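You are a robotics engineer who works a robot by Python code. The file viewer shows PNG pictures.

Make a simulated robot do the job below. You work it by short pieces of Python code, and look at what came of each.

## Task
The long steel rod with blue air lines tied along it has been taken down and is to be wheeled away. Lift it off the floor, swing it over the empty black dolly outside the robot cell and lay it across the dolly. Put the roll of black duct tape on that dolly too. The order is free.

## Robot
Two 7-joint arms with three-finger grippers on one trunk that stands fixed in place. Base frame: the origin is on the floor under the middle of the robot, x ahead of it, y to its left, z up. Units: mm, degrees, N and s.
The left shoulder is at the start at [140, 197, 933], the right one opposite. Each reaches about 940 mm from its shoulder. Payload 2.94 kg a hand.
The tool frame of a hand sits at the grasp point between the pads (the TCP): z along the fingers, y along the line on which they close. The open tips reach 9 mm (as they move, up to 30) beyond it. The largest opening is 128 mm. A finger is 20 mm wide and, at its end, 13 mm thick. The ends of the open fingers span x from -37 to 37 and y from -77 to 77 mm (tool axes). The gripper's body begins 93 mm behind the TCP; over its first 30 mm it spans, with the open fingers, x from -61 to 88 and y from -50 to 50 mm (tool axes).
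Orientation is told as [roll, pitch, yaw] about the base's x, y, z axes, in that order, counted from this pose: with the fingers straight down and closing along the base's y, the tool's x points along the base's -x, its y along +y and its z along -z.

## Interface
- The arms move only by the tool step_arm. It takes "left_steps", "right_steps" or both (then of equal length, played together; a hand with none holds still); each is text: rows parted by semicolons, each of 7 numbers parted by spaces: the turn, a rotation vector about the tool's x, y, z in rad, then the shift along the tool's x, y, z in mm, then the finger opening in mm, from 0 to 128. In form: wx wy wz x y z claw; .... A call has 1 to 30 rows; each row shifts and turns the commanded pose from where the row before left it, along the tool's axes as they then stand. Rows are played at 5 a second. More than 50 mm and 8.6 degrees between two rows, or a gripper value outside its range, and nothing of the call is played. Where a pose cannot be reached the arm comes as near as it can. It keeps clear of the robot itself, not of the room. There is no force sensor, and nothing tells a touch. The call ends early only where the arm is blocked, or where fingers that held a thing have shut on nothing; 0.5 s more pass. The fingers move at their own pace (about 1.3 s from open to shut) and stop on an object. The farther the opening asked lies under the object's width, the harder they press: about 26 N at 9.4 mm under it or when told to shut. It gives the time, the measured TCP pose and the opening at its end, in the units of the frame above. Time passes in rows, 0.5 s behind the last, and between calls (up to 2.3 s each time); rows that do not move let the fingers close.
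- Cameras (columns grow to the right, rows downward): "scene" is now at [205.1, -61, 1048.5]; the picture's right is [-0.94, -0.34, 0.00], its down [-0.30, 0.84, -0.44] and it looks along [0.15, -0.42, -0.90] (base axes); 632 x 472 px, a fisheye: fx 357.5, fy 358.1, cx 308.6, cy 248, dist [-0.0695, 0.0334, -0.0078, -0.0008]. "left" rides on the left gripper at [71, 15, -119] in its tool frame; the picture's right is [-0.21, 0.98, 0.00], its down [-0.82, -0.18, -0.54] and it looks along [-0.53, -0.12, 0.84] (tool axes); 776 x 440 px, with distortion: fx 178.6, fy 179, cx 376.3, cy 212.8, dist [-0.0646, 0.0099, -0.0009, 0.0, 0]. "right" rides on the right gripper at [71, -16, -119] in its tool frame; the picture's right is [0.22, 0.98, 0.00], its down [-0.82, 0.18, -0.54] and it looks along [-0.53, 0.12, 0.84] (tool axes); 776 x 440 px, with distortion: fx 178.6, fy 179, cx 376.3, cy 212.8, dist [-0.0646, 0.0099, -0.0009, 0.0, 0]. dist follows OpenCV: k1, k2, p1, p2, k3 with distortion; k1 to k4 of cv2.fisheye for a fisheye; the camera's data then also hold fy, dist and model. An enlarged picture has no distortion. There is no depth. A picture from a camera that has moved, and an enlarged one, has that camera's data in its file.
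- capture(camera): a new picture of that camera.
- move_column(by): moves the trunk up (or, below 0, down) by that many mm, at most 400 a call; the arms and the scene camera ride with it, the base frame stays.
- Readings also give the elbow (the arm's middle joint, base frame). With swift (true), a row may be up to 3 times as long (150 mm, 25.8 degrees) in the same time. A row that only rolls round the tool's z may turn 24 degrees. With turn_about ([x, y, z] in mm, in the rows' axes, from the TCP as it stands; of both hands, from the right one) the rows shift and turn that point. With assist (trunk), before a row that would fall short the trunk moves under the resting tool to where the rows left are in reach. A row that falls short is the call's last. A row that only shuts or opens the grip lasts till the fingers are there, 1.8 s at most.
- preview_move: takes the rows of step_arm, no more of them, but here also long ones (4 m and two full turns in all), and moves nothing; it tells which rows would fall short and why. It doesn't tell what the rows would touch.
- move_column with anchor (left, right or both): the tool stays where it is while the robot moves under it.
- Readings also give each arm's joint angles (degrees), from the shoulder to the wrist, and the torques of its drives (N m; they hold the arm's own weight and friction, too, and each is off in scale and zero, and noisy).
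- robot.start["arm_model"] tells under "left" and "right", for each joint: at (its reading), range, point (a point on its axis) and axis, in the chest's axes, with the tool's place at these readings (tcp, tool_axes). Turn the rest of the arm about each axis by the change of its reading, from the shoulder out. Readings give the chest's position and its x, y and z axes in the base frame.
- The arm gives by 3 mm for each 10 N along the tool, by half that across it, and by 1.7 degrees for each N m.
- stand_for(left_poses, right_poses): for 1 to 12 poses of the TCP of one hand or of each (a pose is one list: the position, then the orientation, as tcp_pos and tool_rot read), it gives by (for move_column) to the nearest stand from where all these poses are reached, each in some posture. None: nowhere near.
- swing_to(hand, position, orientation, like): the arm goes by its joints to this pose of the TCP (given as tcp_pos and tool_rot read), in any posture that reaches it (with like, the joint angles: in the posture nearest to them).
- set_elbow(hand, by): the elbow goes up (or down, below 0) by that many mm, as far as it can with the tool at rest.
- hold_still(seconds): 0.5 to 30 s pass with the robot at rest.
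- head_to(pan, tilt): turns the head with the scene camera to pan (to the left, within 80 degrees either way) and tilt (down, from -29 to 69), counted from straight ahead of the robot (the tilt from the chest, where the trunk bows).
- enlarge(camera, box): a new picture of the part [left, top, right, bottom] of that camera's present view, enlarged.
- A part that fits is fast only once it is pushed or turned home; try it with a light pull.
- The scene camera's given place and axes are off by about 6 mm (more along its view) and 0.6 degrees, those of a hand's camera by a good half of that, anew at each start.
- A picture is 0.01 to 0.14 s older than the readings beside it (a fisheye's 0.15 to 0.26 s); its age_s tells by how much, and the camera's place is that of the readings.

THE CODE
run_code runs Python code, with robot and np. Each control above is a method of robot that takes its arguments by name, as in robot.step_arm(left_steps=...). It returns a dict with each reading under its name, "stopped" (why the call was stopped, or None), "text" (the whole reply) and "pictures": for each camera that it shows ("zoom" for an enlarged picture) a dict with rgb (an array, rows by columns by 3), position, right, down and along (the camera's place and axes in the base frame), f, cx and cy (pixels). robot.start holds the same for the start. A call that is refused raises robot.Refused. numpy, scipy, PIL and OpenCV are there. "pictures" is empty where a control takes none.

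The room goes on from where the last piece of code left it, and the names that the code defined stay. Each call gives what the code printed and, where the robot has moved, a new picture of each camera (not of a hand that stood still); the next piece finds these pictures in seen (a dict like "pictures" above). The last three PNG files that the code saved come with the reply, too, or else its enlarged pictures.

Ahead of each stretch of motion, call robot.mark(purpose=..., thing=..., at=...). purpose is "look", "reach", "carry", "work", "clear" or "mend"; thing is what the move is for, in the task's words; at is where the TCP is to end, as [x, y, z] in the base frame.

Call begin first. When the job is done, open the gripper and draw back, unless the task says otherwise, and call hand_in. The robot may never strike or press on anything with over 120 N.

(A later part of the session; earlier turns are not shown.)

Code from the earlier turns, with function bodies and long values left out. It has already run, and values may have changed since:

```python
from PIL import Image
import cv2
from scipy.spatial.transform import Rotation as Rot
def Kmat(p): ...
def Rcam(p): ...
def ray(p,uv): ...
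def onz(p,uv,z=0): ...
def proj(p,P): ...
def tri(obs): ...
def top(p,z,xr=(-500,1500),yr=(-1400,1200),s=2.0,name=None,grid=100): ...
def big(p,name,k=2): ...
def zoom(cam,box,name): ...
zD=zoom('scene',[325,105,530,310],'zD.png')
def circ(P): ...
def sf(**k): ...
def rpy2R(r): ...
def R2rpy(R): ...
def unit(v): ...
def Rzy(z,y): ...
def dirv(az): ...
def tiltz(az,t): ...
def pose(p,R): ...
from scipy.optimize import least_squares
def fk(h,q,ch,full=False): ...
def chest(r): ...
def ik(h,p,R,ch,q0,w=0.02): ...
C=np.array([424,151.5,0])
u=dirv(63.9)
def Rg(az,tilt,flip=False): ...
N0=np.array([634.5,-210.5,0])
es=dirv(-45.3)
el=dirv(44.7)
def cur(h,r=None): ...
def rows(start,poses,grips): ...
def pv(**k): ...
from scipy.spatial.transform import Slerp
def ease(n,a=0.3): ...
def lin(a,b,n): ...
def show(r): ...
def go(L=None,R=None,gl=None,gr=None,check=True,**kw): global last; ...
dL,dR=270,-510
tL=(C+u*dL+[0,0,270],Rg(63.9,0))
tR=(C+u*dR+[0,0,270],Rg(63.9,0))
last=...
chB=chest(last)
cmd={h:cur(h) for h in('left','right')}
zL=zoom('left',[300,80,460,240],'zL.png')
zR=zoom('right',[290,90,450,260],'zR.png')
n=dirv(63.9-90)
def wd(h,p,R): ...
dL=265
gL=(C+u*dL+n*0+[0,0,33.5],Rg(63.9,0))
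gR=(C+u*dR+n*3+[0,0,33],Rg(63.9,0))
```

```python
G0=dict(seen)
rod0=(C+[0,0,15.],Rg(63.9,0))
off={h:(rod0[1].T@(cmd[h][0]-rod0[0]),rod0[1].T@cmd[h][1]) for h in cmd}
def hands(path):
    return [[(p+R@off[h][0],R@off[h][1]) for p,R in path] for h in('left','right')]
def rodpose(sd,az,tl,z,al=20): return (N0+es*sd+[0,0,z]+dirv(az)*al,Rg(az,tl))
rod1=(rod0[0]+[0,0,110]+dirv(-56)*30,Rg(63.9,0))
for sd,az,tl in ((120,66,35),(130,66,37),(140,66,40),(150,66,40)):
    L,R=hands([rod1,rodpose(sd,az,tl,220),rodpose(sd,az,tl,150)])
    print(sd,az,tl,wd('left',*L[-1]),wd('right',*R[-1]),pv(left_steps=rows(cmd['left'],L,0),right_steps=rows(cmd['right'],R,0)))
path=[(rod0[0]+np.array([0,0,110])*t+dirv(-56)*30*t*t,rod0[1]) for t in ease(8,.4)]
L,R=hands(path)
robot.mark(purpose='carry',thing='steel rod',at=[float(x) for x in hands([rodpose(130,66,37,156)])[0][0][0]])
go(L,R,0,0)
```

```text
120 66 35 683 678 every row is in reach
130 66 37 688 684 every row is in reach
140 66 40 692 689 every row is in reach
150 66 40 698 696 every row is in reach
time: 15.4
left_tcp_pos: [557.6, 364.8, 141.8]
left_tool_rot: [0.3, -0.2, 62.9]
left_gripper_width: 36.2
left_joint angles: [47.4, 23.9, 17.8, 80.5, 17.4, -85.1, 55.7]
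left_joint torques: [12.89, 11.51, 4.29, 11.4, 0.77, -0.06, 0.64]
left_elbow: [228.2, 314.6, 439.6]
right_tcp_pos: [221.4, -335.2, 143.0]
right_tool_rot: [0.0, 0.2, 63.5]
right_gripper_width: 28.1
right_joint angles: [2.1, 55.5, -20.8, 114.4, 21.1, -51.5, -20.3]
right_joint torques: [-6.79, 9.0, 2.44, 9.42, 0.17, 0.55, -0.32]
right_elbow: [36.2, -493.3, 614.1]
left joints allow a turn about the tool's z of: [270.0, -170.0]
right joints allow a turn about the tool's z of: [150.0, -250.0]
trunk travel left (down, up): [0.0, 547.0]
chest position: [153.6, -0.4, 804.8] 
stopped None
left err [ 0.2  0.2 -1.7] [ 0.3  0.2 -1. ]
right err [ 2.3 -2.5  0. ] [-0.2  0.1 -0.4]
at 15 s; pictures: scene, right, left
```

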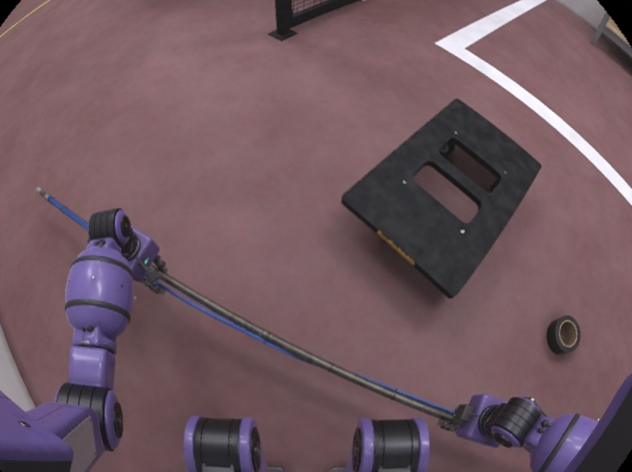

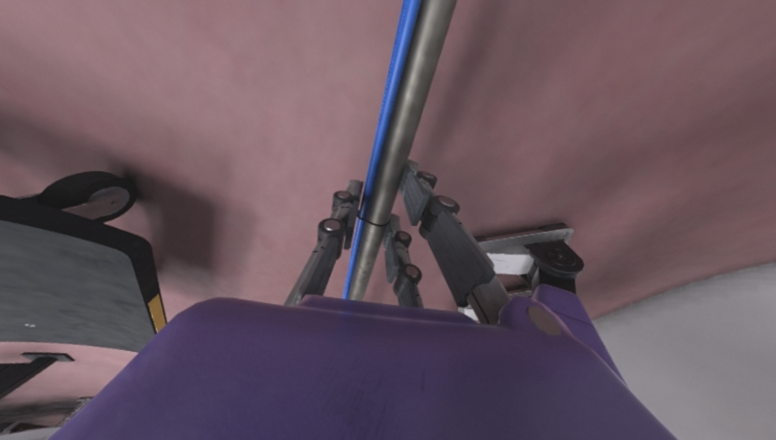

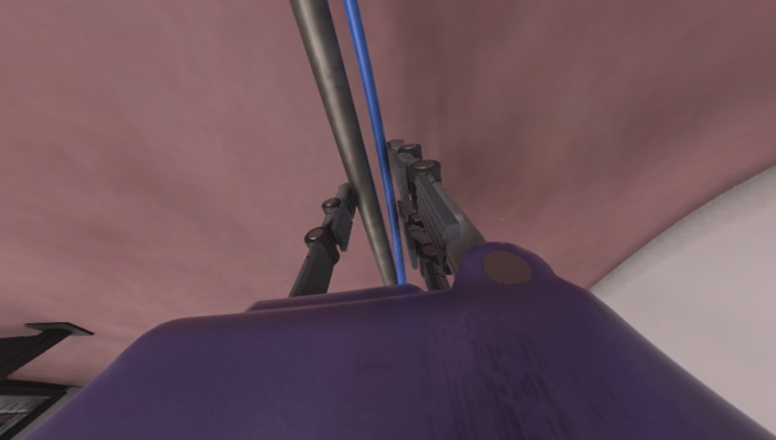

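```python
def bez(P,t):
    P=[np.array(p,float) for p in P]
    while len(P)>1: P=[a+(b-a)*t for a,b in zip(P,P[1:])]
    return P[0]
def curve(P,Ra,Rb,nn,a=.3,rf=lambda t:t):
    ts=np.linspace(0,1,400); pts=np.array([bez(P,t) for t in ts]); sl=np.r_[0,np.cumsum(np.linalg.norm(np.diff(pts,axis=0),axis=1))]; sl/=sl[-1]
    S=Slerp([0,1],Rot.from_matrix([Ra,Rb]))
    return [(bez(P,np.interp(e,sl,ts)),S(float(np.clip(rf(e),0,1))).as_matrix()) for e in ease(nn,a)]
rod2=rodpose(138,66,38,200)
d=rod2[0]-rod1[0]; d[2]=0
path=curve([rod1[0],rod1[0]+d*.1+[0,0,150],rod2[0]-d*.2+[0,0,55],rod2[0]],rod1[1],rod2[1],22)
print(np.array([p for p,_ in path]))
L,R=hands(path)
go(L,R,0,0)
```

```text
[[ 441.3  125.9  127.6]
 [ 443.1  123.3  135.2]
 [ 446.9  118.   147.3]
 [ 453.6  108.8  162.7]
 [ 464.    94.3  179.8]
 [ 478.6   73.9  196.6]
 [ 497.4   47.7  211.7]
 [ 517.5   19.7  223. ]
 [ 538.1   -9.1  230.9]
 [ 558.9  -38.2  236.3]
 [ 580.   -67.5  239.5]
 [ 601.1  -97.   240.8]
 [ 622.2 -126.4  240.3]
 [ 643.3 -155.8  238.2]
 [ 664.3 -185.1  234.4]
 [ 684.8 -213.8  228.9]
 [ 702.1 -237.8  222.7]
 [ 715.9 -257.2  216.2]
 [ 726.6 -272.   210. ]
 [ 734.  -282.3  204.8]
 [ 738.3 -288.3  201.3]
 [ 739.7 -290.3  200. ]]
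time: 20.3
left_tcp_pos: [835.2, -40.9, 212.6]
left_tool_rot: [-37.2, -1.3, 65.1]
left_gripper_width: 35.1
left_joint angles: [80.8, 1.3, 7.1, 49.1, 0.5, -43.2, 77.6]
left_joint torques: [30.17, -2.45, -1.37, 15.0, 1.74, 2.52, 0.7]
left_elbow: [388.9, 110.9, 492.1]
right_tcp_pos: [523.0, -752.8, 214.8]
right_tool_rot: [-37.5, -0.4, 65.8]
right_gripper_width: 27.7
right_joint angles: [41.1, 81.6, -54.2, 50.9, 43.7, 10.7, -19.5]
right_joint torques: [4.71, 28.26, 6.13, -3.39, 0.16, 1.27, -0.19]
right_elbow: [248.6, -536.5, 668.7]
left joints allow a turn about the tool's z of: [170.0, -120.0]
right joints allow a turn about the tool's z of: [210.0, -230.0]
trunk travel left (down, up): [0.0, 547.0]
chest position: [153.7, -0.7, 804.3] 
stopped None
left err [-1.9  2.7 -2. ] [ 1.5  0.2 -0.9]
right err [-1.3 -0.1 -1.2] [ 0.6  0.3 -0.2]
at 20 s; pictures: scene, right, left
```

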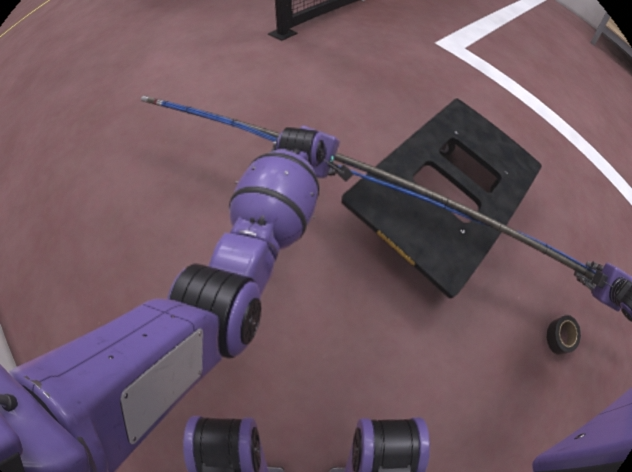

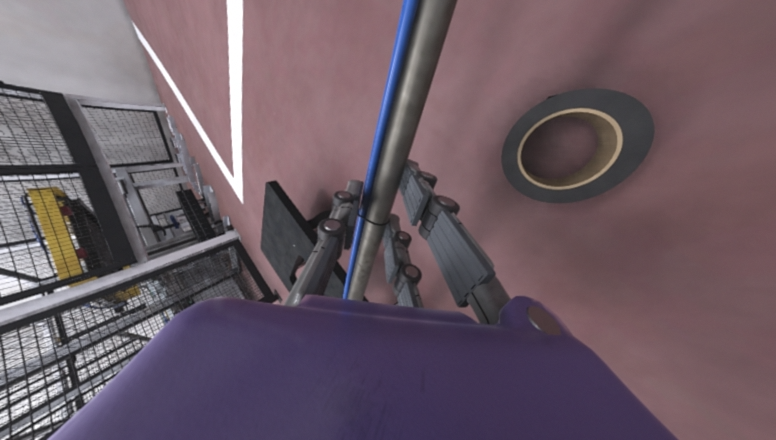

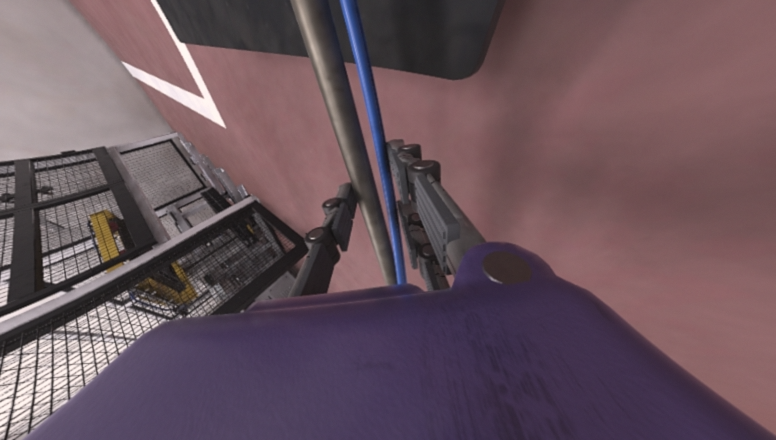

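```python
P3=dict(seen)
z1=zoom('left',[300,0,520,130],'z1.png')
z2=zoom('right',[480,70,680,220],'z2.png')
z3=zoom('scene',[320,90,550,320],'z3.png')
for H_ in (130,135,140):
    Q=onz(P3['left'],[[190,45],[290,55],[420,74],[492,40],[501,8]],H_)-N0
    print(H_,Q@es,Q@el)
```

```text
130 [571.9 217.   42.6  -2.5  -1.1] [185.4 183.  182.9 158.1 144. ]
135 [553.7 209.5  40.4  -3.4  -2.1] [184.7 182.4 182.4 158.3 144.6]
140 [535.4 201.9  38.1  -4.3  -3. ] [184.1 181.8 181.8 158.4 145.2]
at 20 s; pictures: z1.png, z2.png, z3.png
```

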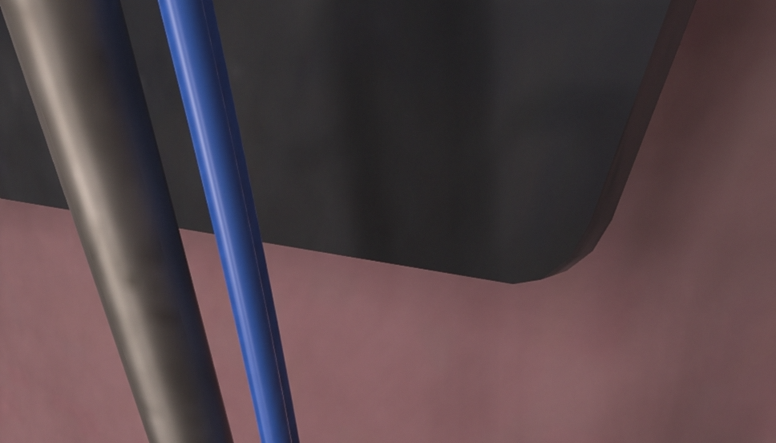

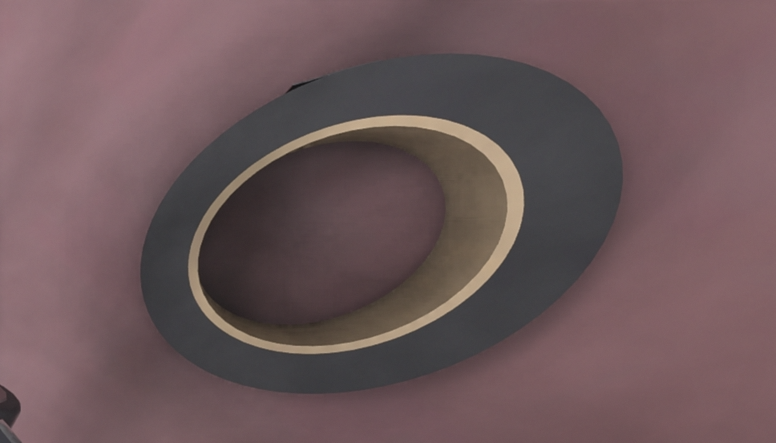

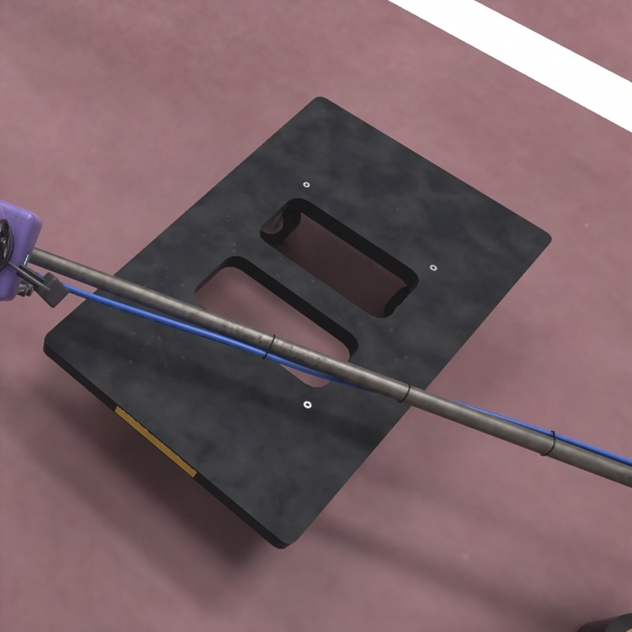

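```python
for zz in (48,50,52):
    print(zz,circ(onz(z2,[[140,272],[310,393],[623,175],[450,53]],zz)),circ(onz(z2,[[198,265],[305,345],[507,203],[400,126]],zz)))
print(circ(onz(z2,[[352,141],[445,205],[292,327],[400,283],[230,310]],0)))
rod3=rodpose(138,66,38,153)
L,R=hands(lin(rod2,rod3,7))
go(L,R,0,0)
z1=zoom('left',[300,0,520,130],'z1.png')
z3=zoom('scene',[330,130,520,280],'z3.png')
```

```text
48 (array([ 394.4, -773.4]), np.float64(57.579266866029585)) (array([ 394.3, -773.4]), np.float64(37.8204921584644))
50 (array([ 394.7, -773.5]), np.float64(57.15354215723411)) (array([ 394.6, -773.5]), np.float64(37.54085820536252))
52 (array([ 395.1, -773.7]), np.float64(56.727817448423)) (array([ 395. , -773.7]), np.float64(37.261224252237554))
(array([ 394.4, -773.1]), np.float64(37.8735288061482))
time: 22.3
left_tcp_pos: [838.7, -43.6, 178.5]
left_tool_rot: [-38.0, -0.3, 65.9]
left_gripper_width: 0.2
left_joint angles: [84.2, 2.0, 8.3, 37.1, 2.2, -33.9, 77.3]
left_joint torques: [22.68, 1.28, -0.64, 8.91, 0.1, 0.86, 0.1]
left_elbow: [407.6, 106.9, 503.2]
right_tcp_pos: [523.8, -751.1, 184.5]
right_tool_rot: [-37.6, -0.4, 66.0]
right_gripper_width: 19.8
right_joint angles: [46.7, 75.6, -60.8, 41.2, 40.0, 14.5, -15.4]
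right_joint torques: [4.72, 29.1, 4.72, -5.84, 0.4, 0.82, -0.1]
right_elbow: [261.2, -516.2, 632.1]
left joints allow a turn about the tool's z of: [170.0, -120.0]
right joints allow a turn about the tool's z of: [200.0, -210.0]
trunk travel left (down, up): [0.0, 547.0]
chest position: [152.9, -0.3, 804.1]
stopped in row 5 (left hand): the held thing left the tool; the commanded pose is now the measured one 
stopped stopped in row 5 (left hand): the held thing left the tool; the commanded pose is now the measured one
left err [ 1.6 -0.  10.9] [ 0.3 -0.1 -0.1]
right err [-0.5  1.6 15.5] [0.5 0.2 0. ]
at 23 s; pictures: scene, right, left, z1.png, z3.png
```

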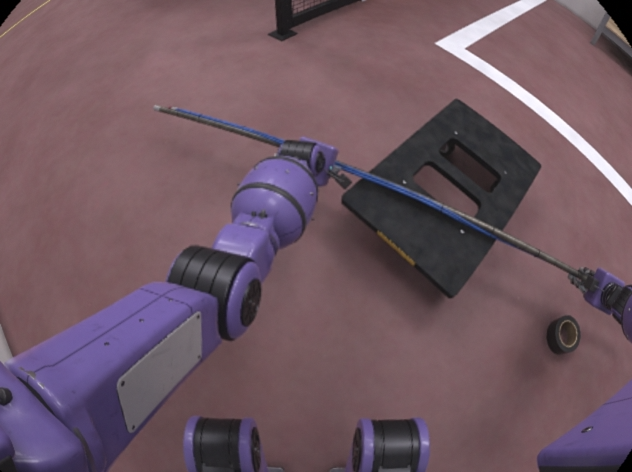

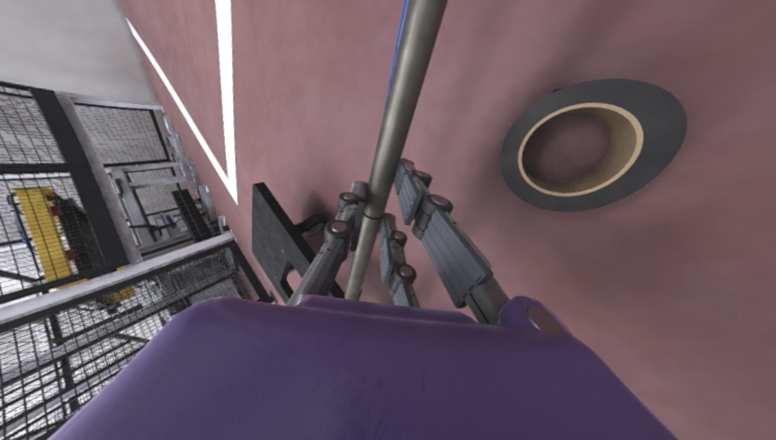

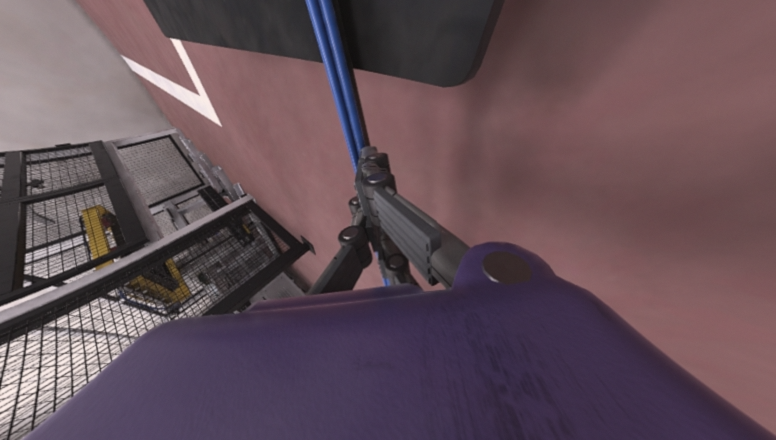

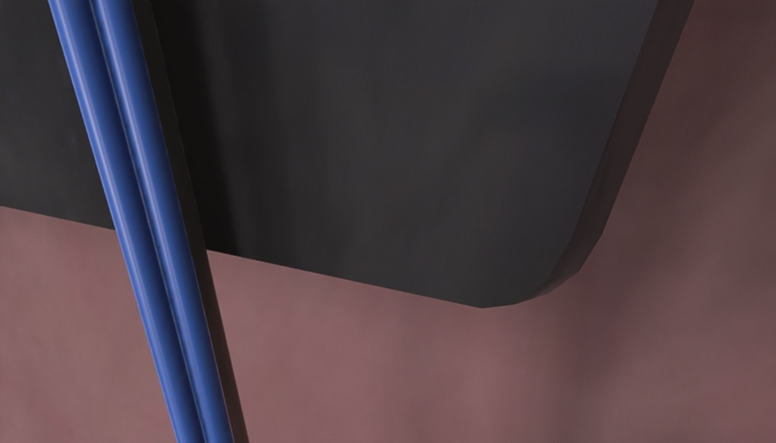

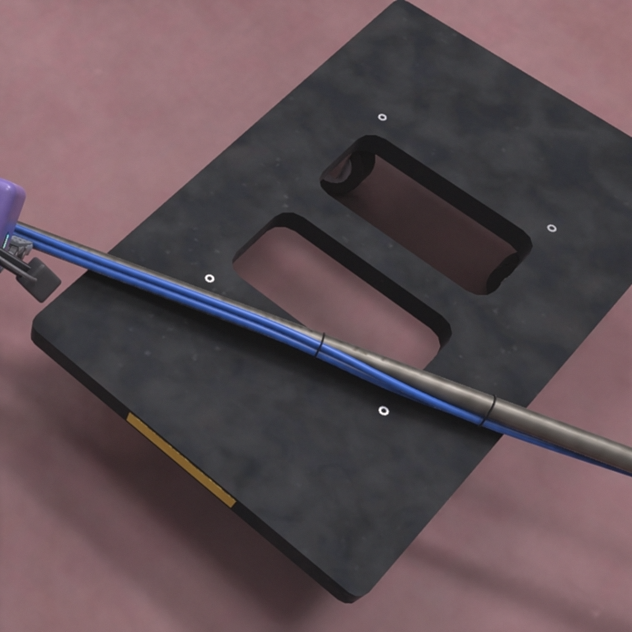

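```python
P4=dict(seen); cmd={h:cur(h) for h in('left','right')}
z4=zoom('right',[320,120,460,300],'z4.png')
z5=zoom('scene',[555,245,625,310],'z5.png')
z6=zoom('left',[310,110,450,290],'z6.png')
```

```text
at 25 s; pictures: z4.png, z5.png, z6.png
```

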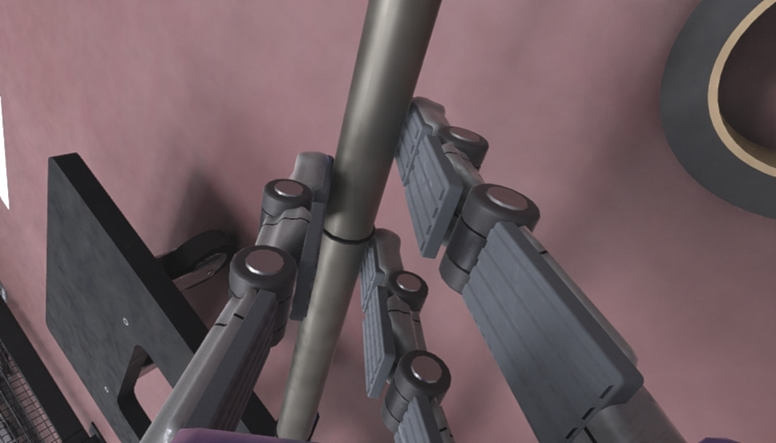

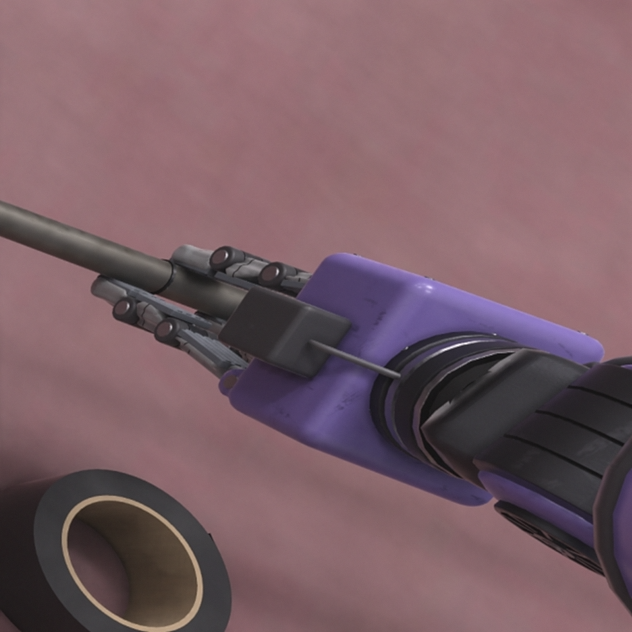

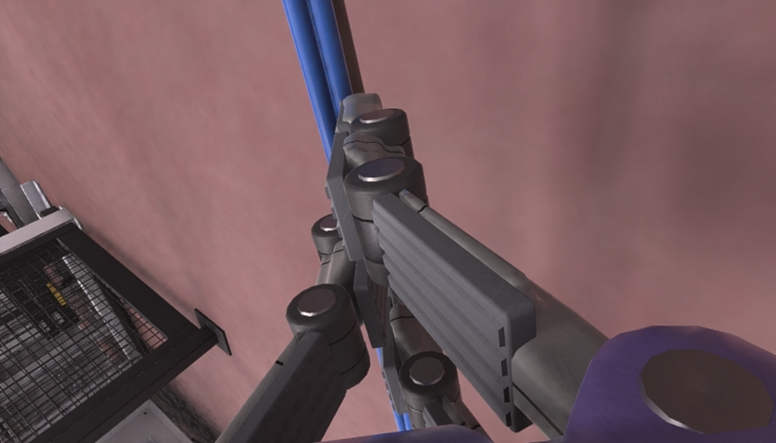

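```python
def plane(p,uvs):
    d=ray(p,uvs); return np.linalg.svd(d)[2][-1]
def cyl(p,e1,e2,r=10.6):
    n1,n2=plane(p,e1),plane(p,e2)
    m=ray(p,[(np.array(e1[0])+np.array(e2[0]))/2])[0]
    n1*=np.sign(n1@m); n2*=np.sign(n2@m)
    ax=unit(np.cross(n1,n2)); ax*=np.sign(ax[1])
    X=np.linalg.solve(np.array([n1,n2,ax]),[r,r,0])+p['position']
    return X,ax
X,ax=cyl(z4,[[369,0],[335,160],[279,430]],[[442,0],[397,150],[305,440]])
tp,tR_=cur('right'); Xr=X+ax*((tp-X)@ax); print(Xr,ax*100,tR_.T@(Xr-tp))
Q=onz(z3,[[320,345],[489,410]],150)-N0; print(Q@es,Q@el)
Q=onz(z3,[[209,278],[383.5,410.5],[382,117],[551.5,228]],135); print(Q)
Q=onz(zD,[[162,325.5],[290,426.5],[296,200],[421.5,287]],135); print(Q)
print(tri([(z4,[125.5,321]),(z3,[551.5,228])]))
```

```text
[ 537.4 -762.3  155.2] [ 47.5  87.3 -11.2] [ 4.9  4.4 33.5]
[165.2 216.8] [ -19.6 -163.4]
[[ 819.8 -254.3  135. ]
 [ 677.9 -394.5  135. ]
 [1021.1 -457.7  135. ]
 [ 879.  -597.5  135. ]]
[[ 817.2 -254.   135. ]
 [ 675.7 -394.   135. ]
 [1017.8 -456.3  135. ]
 [ 875.9 -596.2  135. ]]
(array([ 875.7, -594.1,  137.2]), [1.4885635906759254, 1.4885635906758943])
at 25 s; pictures: none, as the robot has not moved
```

```python
tR=(cmd['right'][0]+[0,0,-17],cmd['right'][1])
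pl,Rl=cmd['left']
tL=(np.array([640,130,320.]),Rg(63.9,20))
robot.mark(purpose='carry',thing='steel rod',at=[float(x) for x in tR[0]])
L=curve([pl,pl-Rl[:,2]*120,tL[0]],Rl,tL[1],10)
go(L,lin(cmd['right'],tR,10),[0,0,0,20,40,60,80,80,80,80],0)
z4b=zoom('right',[320,120,460,300],'z4.png')
z3b=zoom('scene',[330,130,520,280],'z3.png')
z7=zoom('scene',[465,200,535,270],'z7.png')
```

```text
time: 27.5
left_tcp_pos: [639.7, 130.7, 321.7]
left_tool_rot: [-20.1, 0.3, 63.9]
left_gripper_width: 79.8
left_joint angles: [54.4, 9.2, 7.5, 110.6, 9.6, -97.3, 73.4]
left_joint torques: [12.83, 3.25, 0.61, 8.59, 0.18, 0.36, 0.11]
left_elbow: [253.5, 205.5, 424.1]
right_tcp_pos: [525.5, -753.2, 172.0]
right_tool_rot: [-37.9, -0.6, 65.7]
right_gripper_width: 19.8
right_joint angles: [49.2, 72.6, -63.8, 35.5, 38.4, 16.8, -12.6]
right_joint torques: [1.67, 22.28, 1.39, -4.0, -0.26, -0.14, -0.37]
right_elbow: [272.0, -508.8, 612.7]
left joints allow a turn about the tool's z of: [310.0, 0.0]
right joints allow a turn about the tool's z of: [190.0, -200.0]
trunk travel left (down, up): [0.0, 547.0]
chest position: [152.0, 1.3, 804.4] 
stopped None
left err [-0.3  0.7  1.7] [-0.3  0.   0. ]
right err [ 1.7 -2.1  4.5] [ 0.1 -0.4 -0.3]
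at 27 s; pictures: scene, right, left, z4.png, z3.png, z7.png
```

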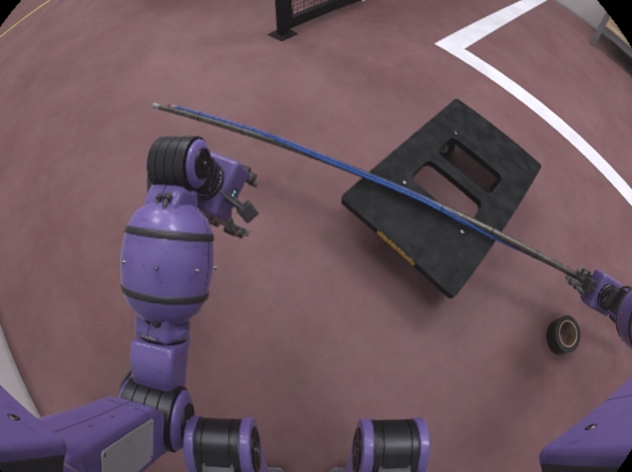

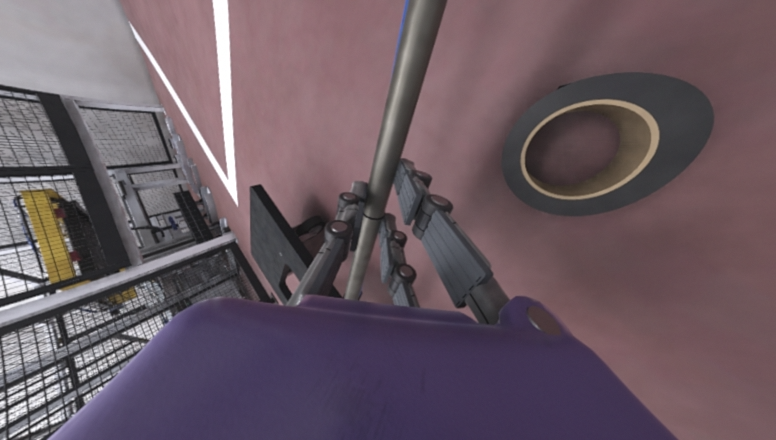

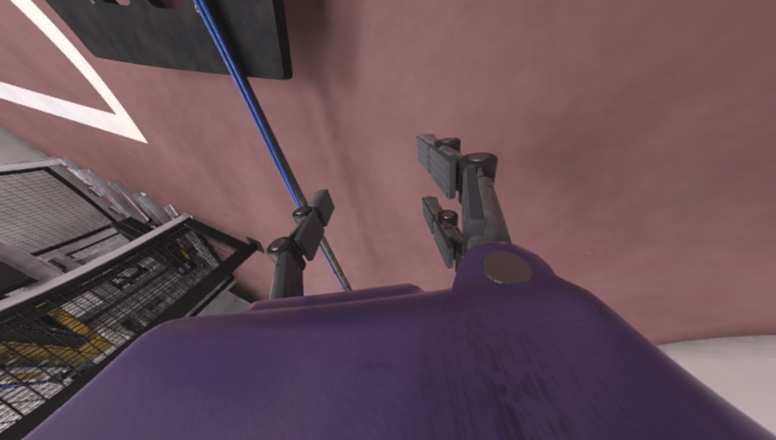

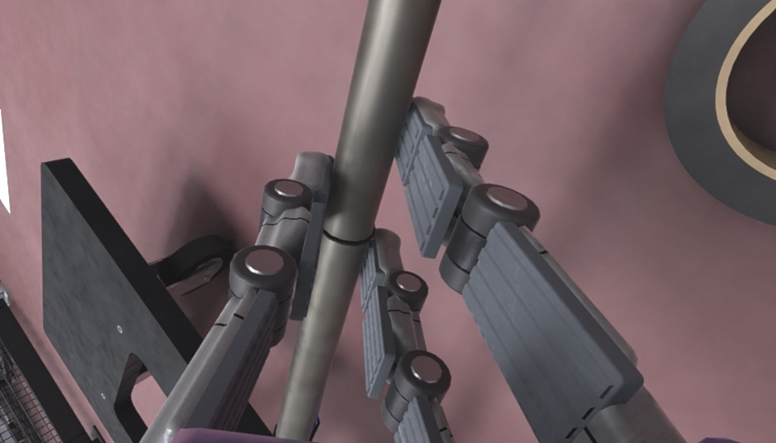

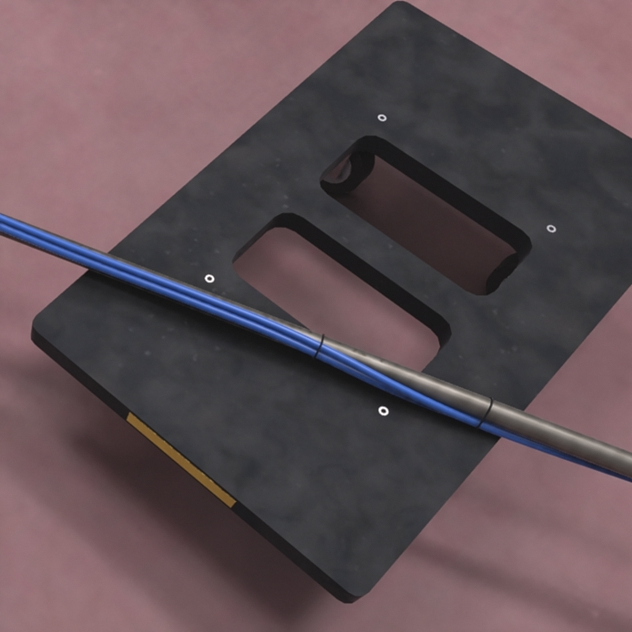

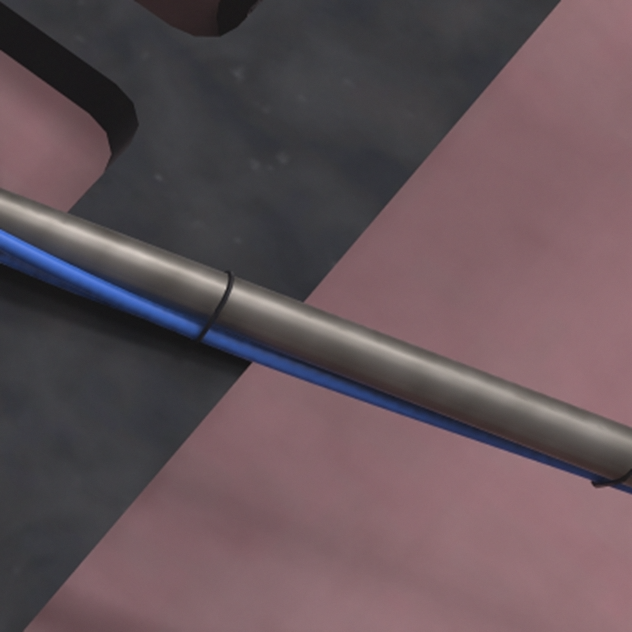

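```python
robot.mark(purpose='clear',thing='steel rod',at=[float(x) for x in cmd['right'][0]])
pr,Rr=cmd['right']
go(None,[(pr+[0,0,2.],Rr)]*5,None,[18,23,30,42,58])
z4b=zoom('right',[320,120,460,300],'z4.png')
z3b=zoom('scene',[330,130,520,280],'z3.png')
T=np.array([394.4,-773.4,0]); chB=chest(last)
def tgrasp(t,ztip,az=-70):
    R=Rg(az+90,t); tip=T+dirv(az)*(-46+np.tan(np.radians(t))*(48-ztip)/2)+[0,0,ztip]
    return tip-30*R[:,2],R
for t_ in (15,20,25,30,35):
    print(t_,[wd('right',*tgrasp(t_,zt)) for zt in (18,22,26,30)])
```

```text
time: 29.4
left_tcp_pos: [640.0, 130.3, 321.2]
left_tool_rot: [-20.1, 0.2, 64.0]
left_gripper_width: 79.8
left_joint angles: [54.4, 9.2, 7.4, 110.5, 9.5, -97.3, 73.5]
left_joint torques: [12.81, 2.88, 0.49, 8.68, 0.15, 0.42, 0.1]
left_elbow: [253.5, 205.5, 424.1]
right_tcp_pos: [523.0, -750.7, 168.1]
right_tool_rot: [-37.5, -0.5, 66.1]
right_gripper_width: 58.1
right_joint angles: [49.5, 72.1, -64.4, 34.9, 37.9, 17.2, -12.4]
right_joint torques: [3.57, 27.01, 2.86, -5.58, 0.29, 0.24, -0.08]
right_elbow: [269.5, -505.3, 611.8]
right joints allow a turn about the tool's z of: [200.0, -200.0]
trunk travel left (down, up): [0.0, 547.0]
chest position: [152.3, 0.8, 804.4] 
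stopped None
left err [0.  0.3 1.2] [-0.2 -0.   0.1]
right err [-0.8  0.4 -1.4] [0.1 0.1 0.1]
15 [714, 711, 708, 704]
20 [705, 701, 698, 695]
25 [698, 694, 691, 687]
30 [693, 690, 686, 682]
35 [692, 688, 684, 681]
at 30 s; pictures: scene, right, z4.png, z3.png
```

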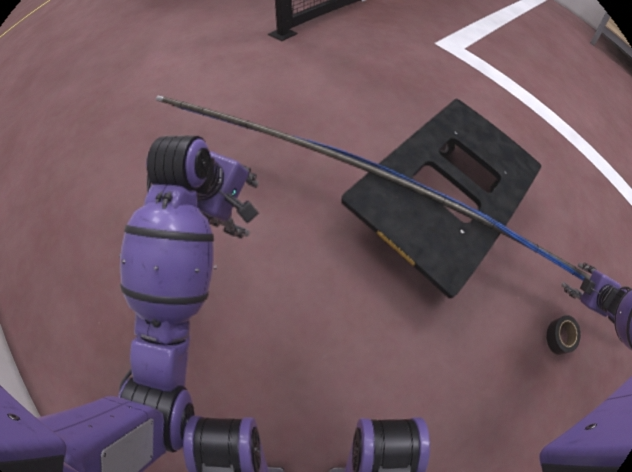

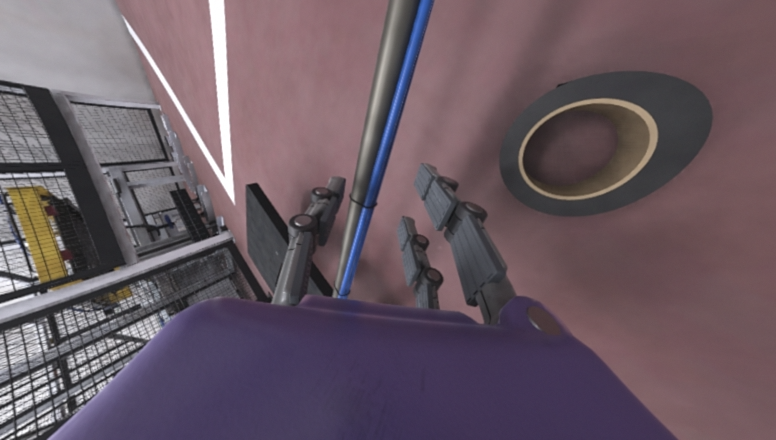

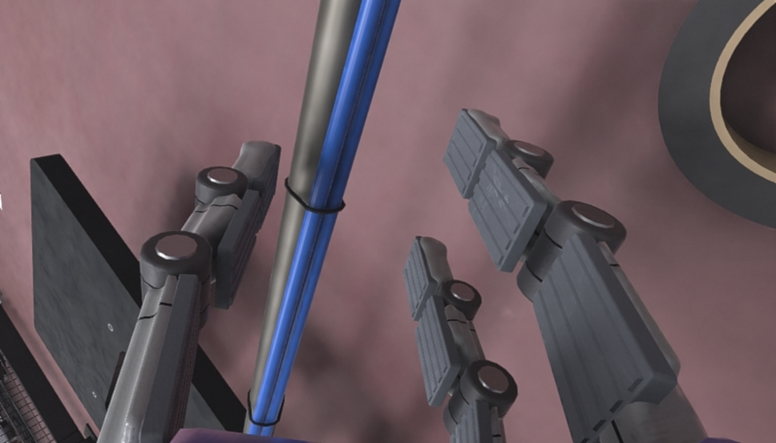

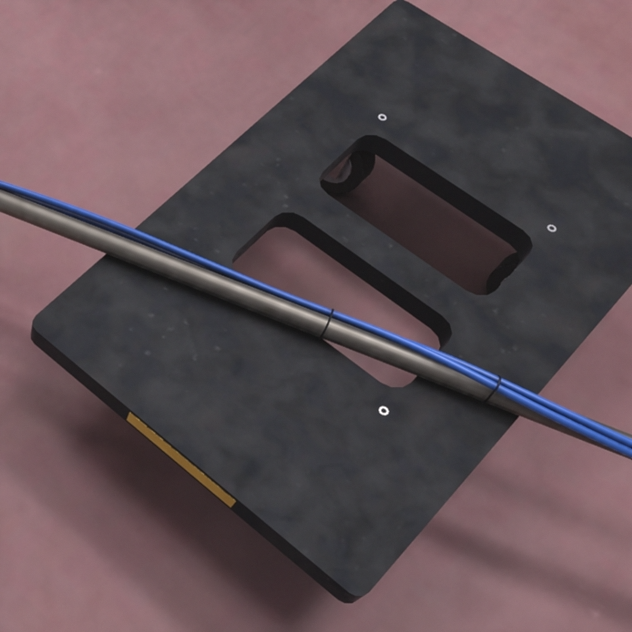

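```python
tg=tgrasp(28,23); pre=(tg[0]-tg[1][:,2]*60,tg[1])
pr,Rr=cmd['right']
R=curve([pr,pr-Rr[:,2]*75,pre[0]-tg[1][:,2]*100,pre[0]],Rr,tg[1],13,rf=lambda e:(e-.1)/.85)
print(pv(right_steps=rows(cmd['right'],R+lin(pre,tg,5),52)))
robot.mark(purpose='reach',thing='roll of black duct tape',at=[float(x) for x in tg[0]])
go(None,R,None,[58]*4+[52]*9)
z8=zoom('right',[270,110,500,300],'z8.png')
im=z8['rgb'].copy()
for rr in (37.8,57.5):
    for uv in proj(z8,[T+dirv(a)*rr+[0,0,48] for a in range(0,360,15)]): cv2.circle(im,(int(round(uv[0])),int(round(uv[1]))),1,(0,255,0),-1)
Image.fromarray(im).save('z8.png')
```

```text
every row is in reach
time: 34.9
left_tcp_pos: [640.1, 130.4, 321.2]
left_tool_rot: [-20.1, 0.0, 64.0]
left_gripper_width: 79.8
left_joint angles: [54.4, 9.2, 7.4, 110.5, 9.5, -97.2, 73.4]
left_joint torques: [13.03, 2.85, 0.62, 8.58, 0.18, 0.43, 0.07]
left_elbow: [253.5, 205.5, 424.1]
right_tcp_pos: [367.7, -697.9, 100.4]
right_tool_rot: [-28.2, -0.3, 20.0]
right_gripper_width: 51.9
right_joint angles: [21.6, 49.7, 3.5, 60.7, 24.8, -33.6, -15.0]
right_joint torques: [-3.67, 19.43, 6.25, 2.99, -0.57, 0.13, -0.05]
right_elbow: [116.6, -469.4, 542.6]
right joints allow a turn about the tool's z of: [320.0, -310.0]
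trunk travel left (down, up): [0.0, 547.0]
chest position: [152.3, 0.8, 804.7] 
stopped None
left err [0.1 0.4 1.2] [-0.  -0.1  0.1]
right err [ 1.2 -1.2 -2.1] [-0.1 -0.4 -0. ]
at 35 s; pictures: scene, right, z8.png
```

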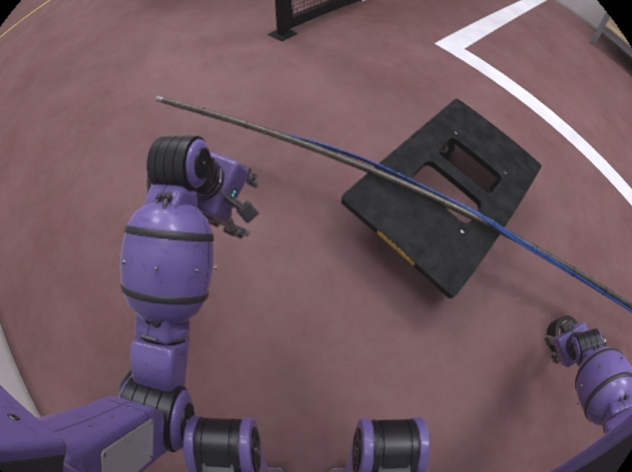

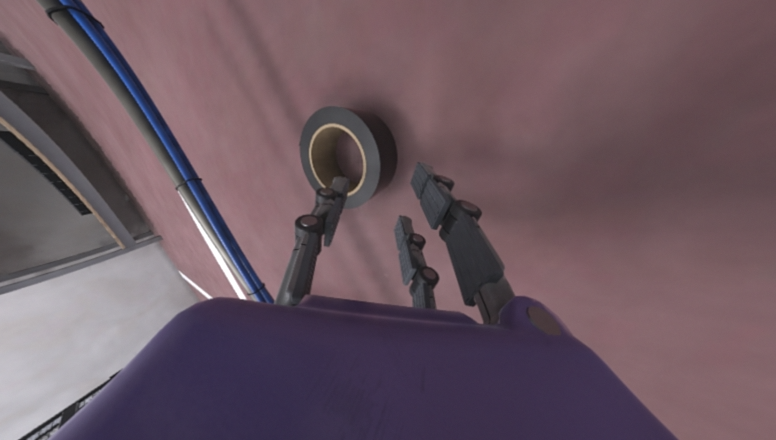

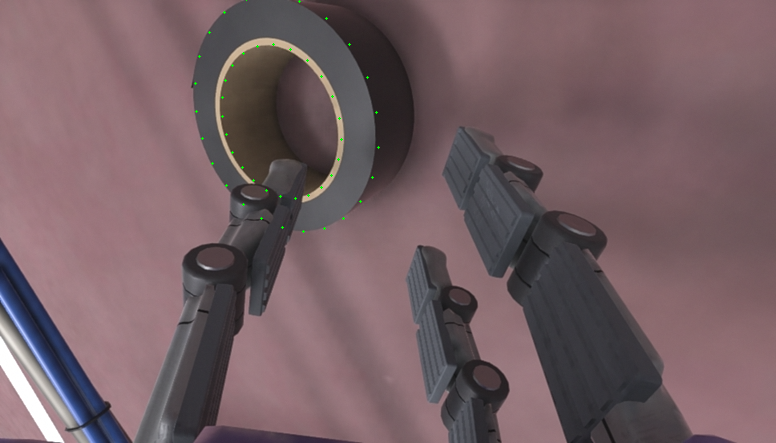

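```python
tg=(tg[0]+[0,0,1.],tg[1])
go(None,lin(cmd['right'],tg,5)+[tg]*2,None,[52]*5+[0,0])
z8=zoom('right',[230,70,500,300],'z8.png')
z9=zoom('scene',[530,295,610,375],'z9.png')
```

```text
time: 37.8
left_tcp_pos: [640.0, 130.4, 321.3]
left_tool_rot: [-20.2, 0.1, 64.1]
left_gripper_width: 79.8
left_joint angles: [54.4, 9.2, 7.4, 110.5, 9.5, -97.2, 73.4]
left_joint torques: [12.89, 2.72, 0.51, 8.76, 0.16, 0.43, 0.07]
left_elbow: [253.5, 205.5, 424.1]
right_tcp_pos: [376.1, -723.4, 49.9]
right_tool_rot: [-28.0, -0.2, 20.0]
right_gripper_width: 16.2
right_joint angles: [37.5, 48.6, -5.2, 31.3, 40.9, -19.7, -33.2]
right_joint torques: [-0.15, 19.6, 3.06, 0.47, -0.31, 0.39, -0.06]
right_elbow: [202.4, -444.5, 515.4]
right joints allow a turn about the tool's z of: [300.0, -350.0]
trunk travel left (down, up): [0.0, 547.0]
chest position: [152.1, 1.1, 804.7] 
stopped None
left err [0.  0.4 1.3] [-0.2 -0.1  0.2]
right err [-0.  -0.2 -0.6] [ 0.1 -0.2 -0. ]
at 38 s; pictures: scene, right, z8.png, z9.png
```

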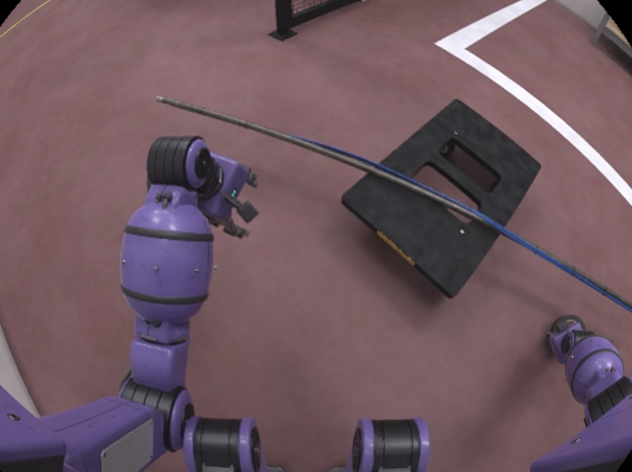

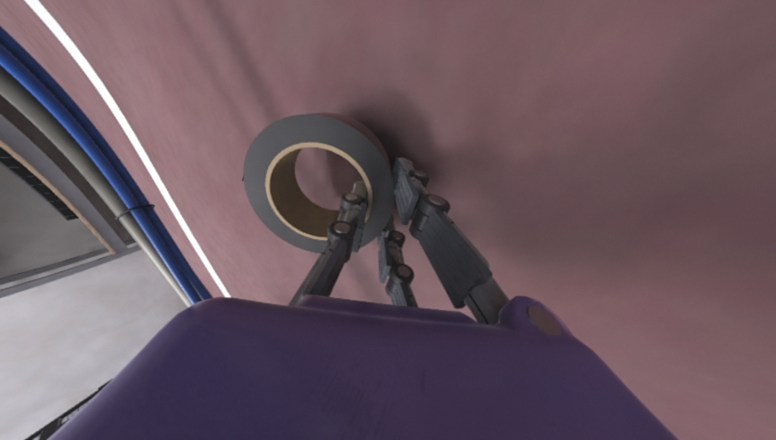

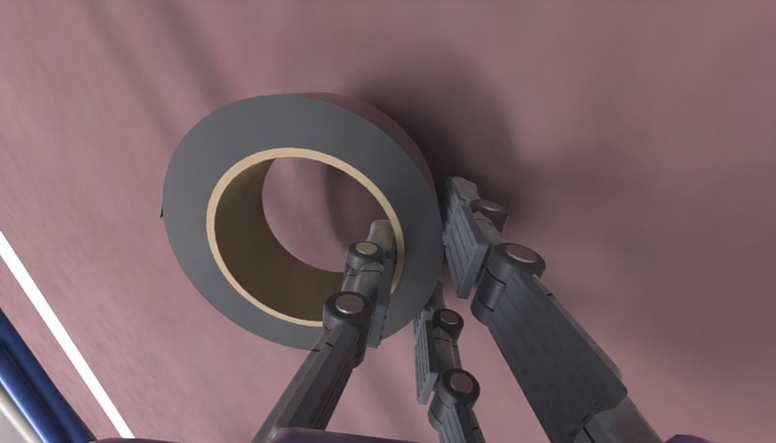

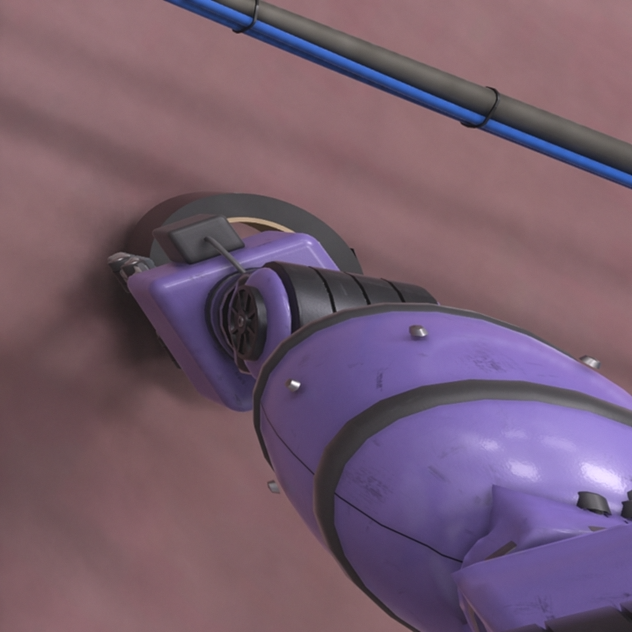

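```python
def fit_tape(p,outer,inner,bottom,tool):
    tp,tRm=tool
    def f(x):
        ax=tRm@unit([x[3],x[4],1]); c=tp+tRm@x[:3]; res=[]
        for uv,rr,dz in ((outer,57.5,0),(inner,37.8,0),(bottom,37.8,48)):
            d=ray(p,uv); o=p['position']; cc=c+ax*dz
            Pp=o+d*(((cc-o)@ax)/(d@ax))[:,None]; res+=list(np.linalg.norm(Pp-cc,axis=1)-rr)
        return res
    o=least_squares(f,[0,-46,0,0,0.]); return o.x,np.abs(o.fun).max()
x,e=fit_tape(z8,[[163,195],[285,94],[442,235],[290,346],[200,290],[200,119],[390,137]],[[215,222],[290,157],[398,245],[312,321],[250,297]],[[262,197],[300,258],[335,272]],cur('right'))
print(x[:3],np.degrees(x[3:]),e)
Q=onz(z3b,[[329,326],[495,389],[130,246]],147)-N0; print('rod',Q@es,Q@el)
Tc=N0+es*92-el*95
Rp=Rg(40,0); tp=Tc+[0,0,136+48]-Rp@x[:3]
hov=(tp+[0,0,28],Rp); print(Tc,tp)
pr,Rr=cmd['right']
R=curve([pr,pr+[-25,60,200],hov[0]+[-110,-90,110],hov[0]],Rr,Rp,19,rf=lambda e:(e-.08)/.8)
for p_,R_ in R:
    c=p_+R_@(x[:3]+[0,0,48]); print(c,round((c-N0)@es),round((c-N0)@el),round((c-np.array([555,-770,0]))@dirv(-24)))
print(pv(right_steps=rows(cmd['right'],R+[(tp,Rp)],0)))
```

```text
[ -2.2 -44.5   1.4] [-1.6  1.6] 1.1779506758223022
rod [189.7 241.2 127.5] [ -13.  -156.   174.1]
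[ 631.7 -342.7    0. ] [ 601.4 -310.   185.4]
[ 399.1 -780.    31.4] 239 -568 -138
[ 398.  -776.3   42.3] 236 -566 -141
[ 396.9 -769.2   60.2] 230 -562 -145
[ 397.3 -756.6   83.4] 221 -553 -150
[ 400.9 -736.5  110.3] 210 -536 -154
[ 408.9 -707.7  139.6] 195 -510 -159
[ 420.9 -674.1  165.3] 179 -478 -161
[ 436.2 -637.7  186.2] 164 -441 -162
[ 454.2 -599.4  202.1] 150 -402 -161
[ 474.5 -560.1  213.3] 136 -360 -159
[ 496.7 -520.3  219.5] 123 -316 -155
[ 520.6 -480.7  220.7] 112 -271 -149
[ 546.  -442.   216.4] 102 -226 -142
[ 571.6 -406.3  206.7] 95 -182 -133
[ 593.2 -379.7  194.6] 91 -148 -124
[ 610.1 -362.1  183. ] 91 -124 -116
[ 622.2 -350.9  173. ] 91 -107 -109
[ 629.3 -344.7  166.3] 92 -98 -105
[ 631.7 -342.7  164. ] 92 -95 -104
every row is in reach
at 38 s; pictures: scene
```

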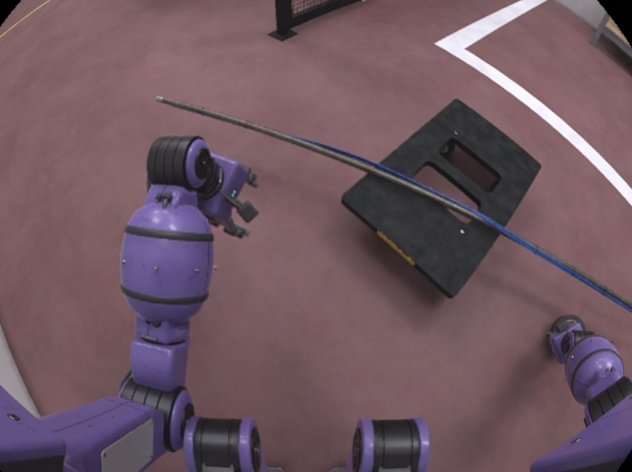

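```python
Tc=N0+es*97-el*93
tp=Tc+[0,0,136+48]-Rp@x[:3]; hov=(tp+[0,0,25],Rp)
R=curve([pr,pr+[-25,60,200],hov[0]+[-100,-80,115],hov[0]],Rr,Rp,19,rf=lambda e:(e-.08)/.8)
robot.mark(purpose='carry',thing='roll of black duct tape',at=[float(v) for v in tp])
go(None,R,None,0)
z10=zoom('right',[230,70,500,300],'z10.png')
```

```text
time: 41.9
left_tcp_pos: [640.2, 129.3, 321.9]
left_tool_rot: [-20.0, 0.1, 64.0]
left_gripper_width: 79.8
left_joint angles: [54.4, 9.2, 7.4, 110.4, 9.5, -97.1, 73.4]
left_joint torques: [12.63, 2.77, 0.68, 8.69, 0.22, 0.46, 0.07]
left_elbow: [253.5, 205.5, 424.1]
right_tcp_pos: [605.6, -311.7, 206.9]
right_tool_rot: [-0.2, -0.2, 40.0]
right_gripper_width: 16.2
right_joint angles: [54.6, 51.4, -18.8, 86.9, 45.8, -79.7, -15.1]
right_joint torques: [12.97, 16.27, 8.36, 7.5, -0.13, 0.11, -0.05]
right_elbow: [299.0, -429.6, 528.2]
right joints allow a turn about the tool's z of: [260.0, -170.0]
trunk travel left (down, up): [0.0, 547.0]
chest position: [152.5, -0.1, 805.2] 
stopped None
left err [ 0.2 -0.7  1.9] [-0.1  0.   0.1]
right err [-0.7  0.5 -3.5] [-0.  -0.3 -0. ]
at 42 s; pictures: scene, right, z10.png
```

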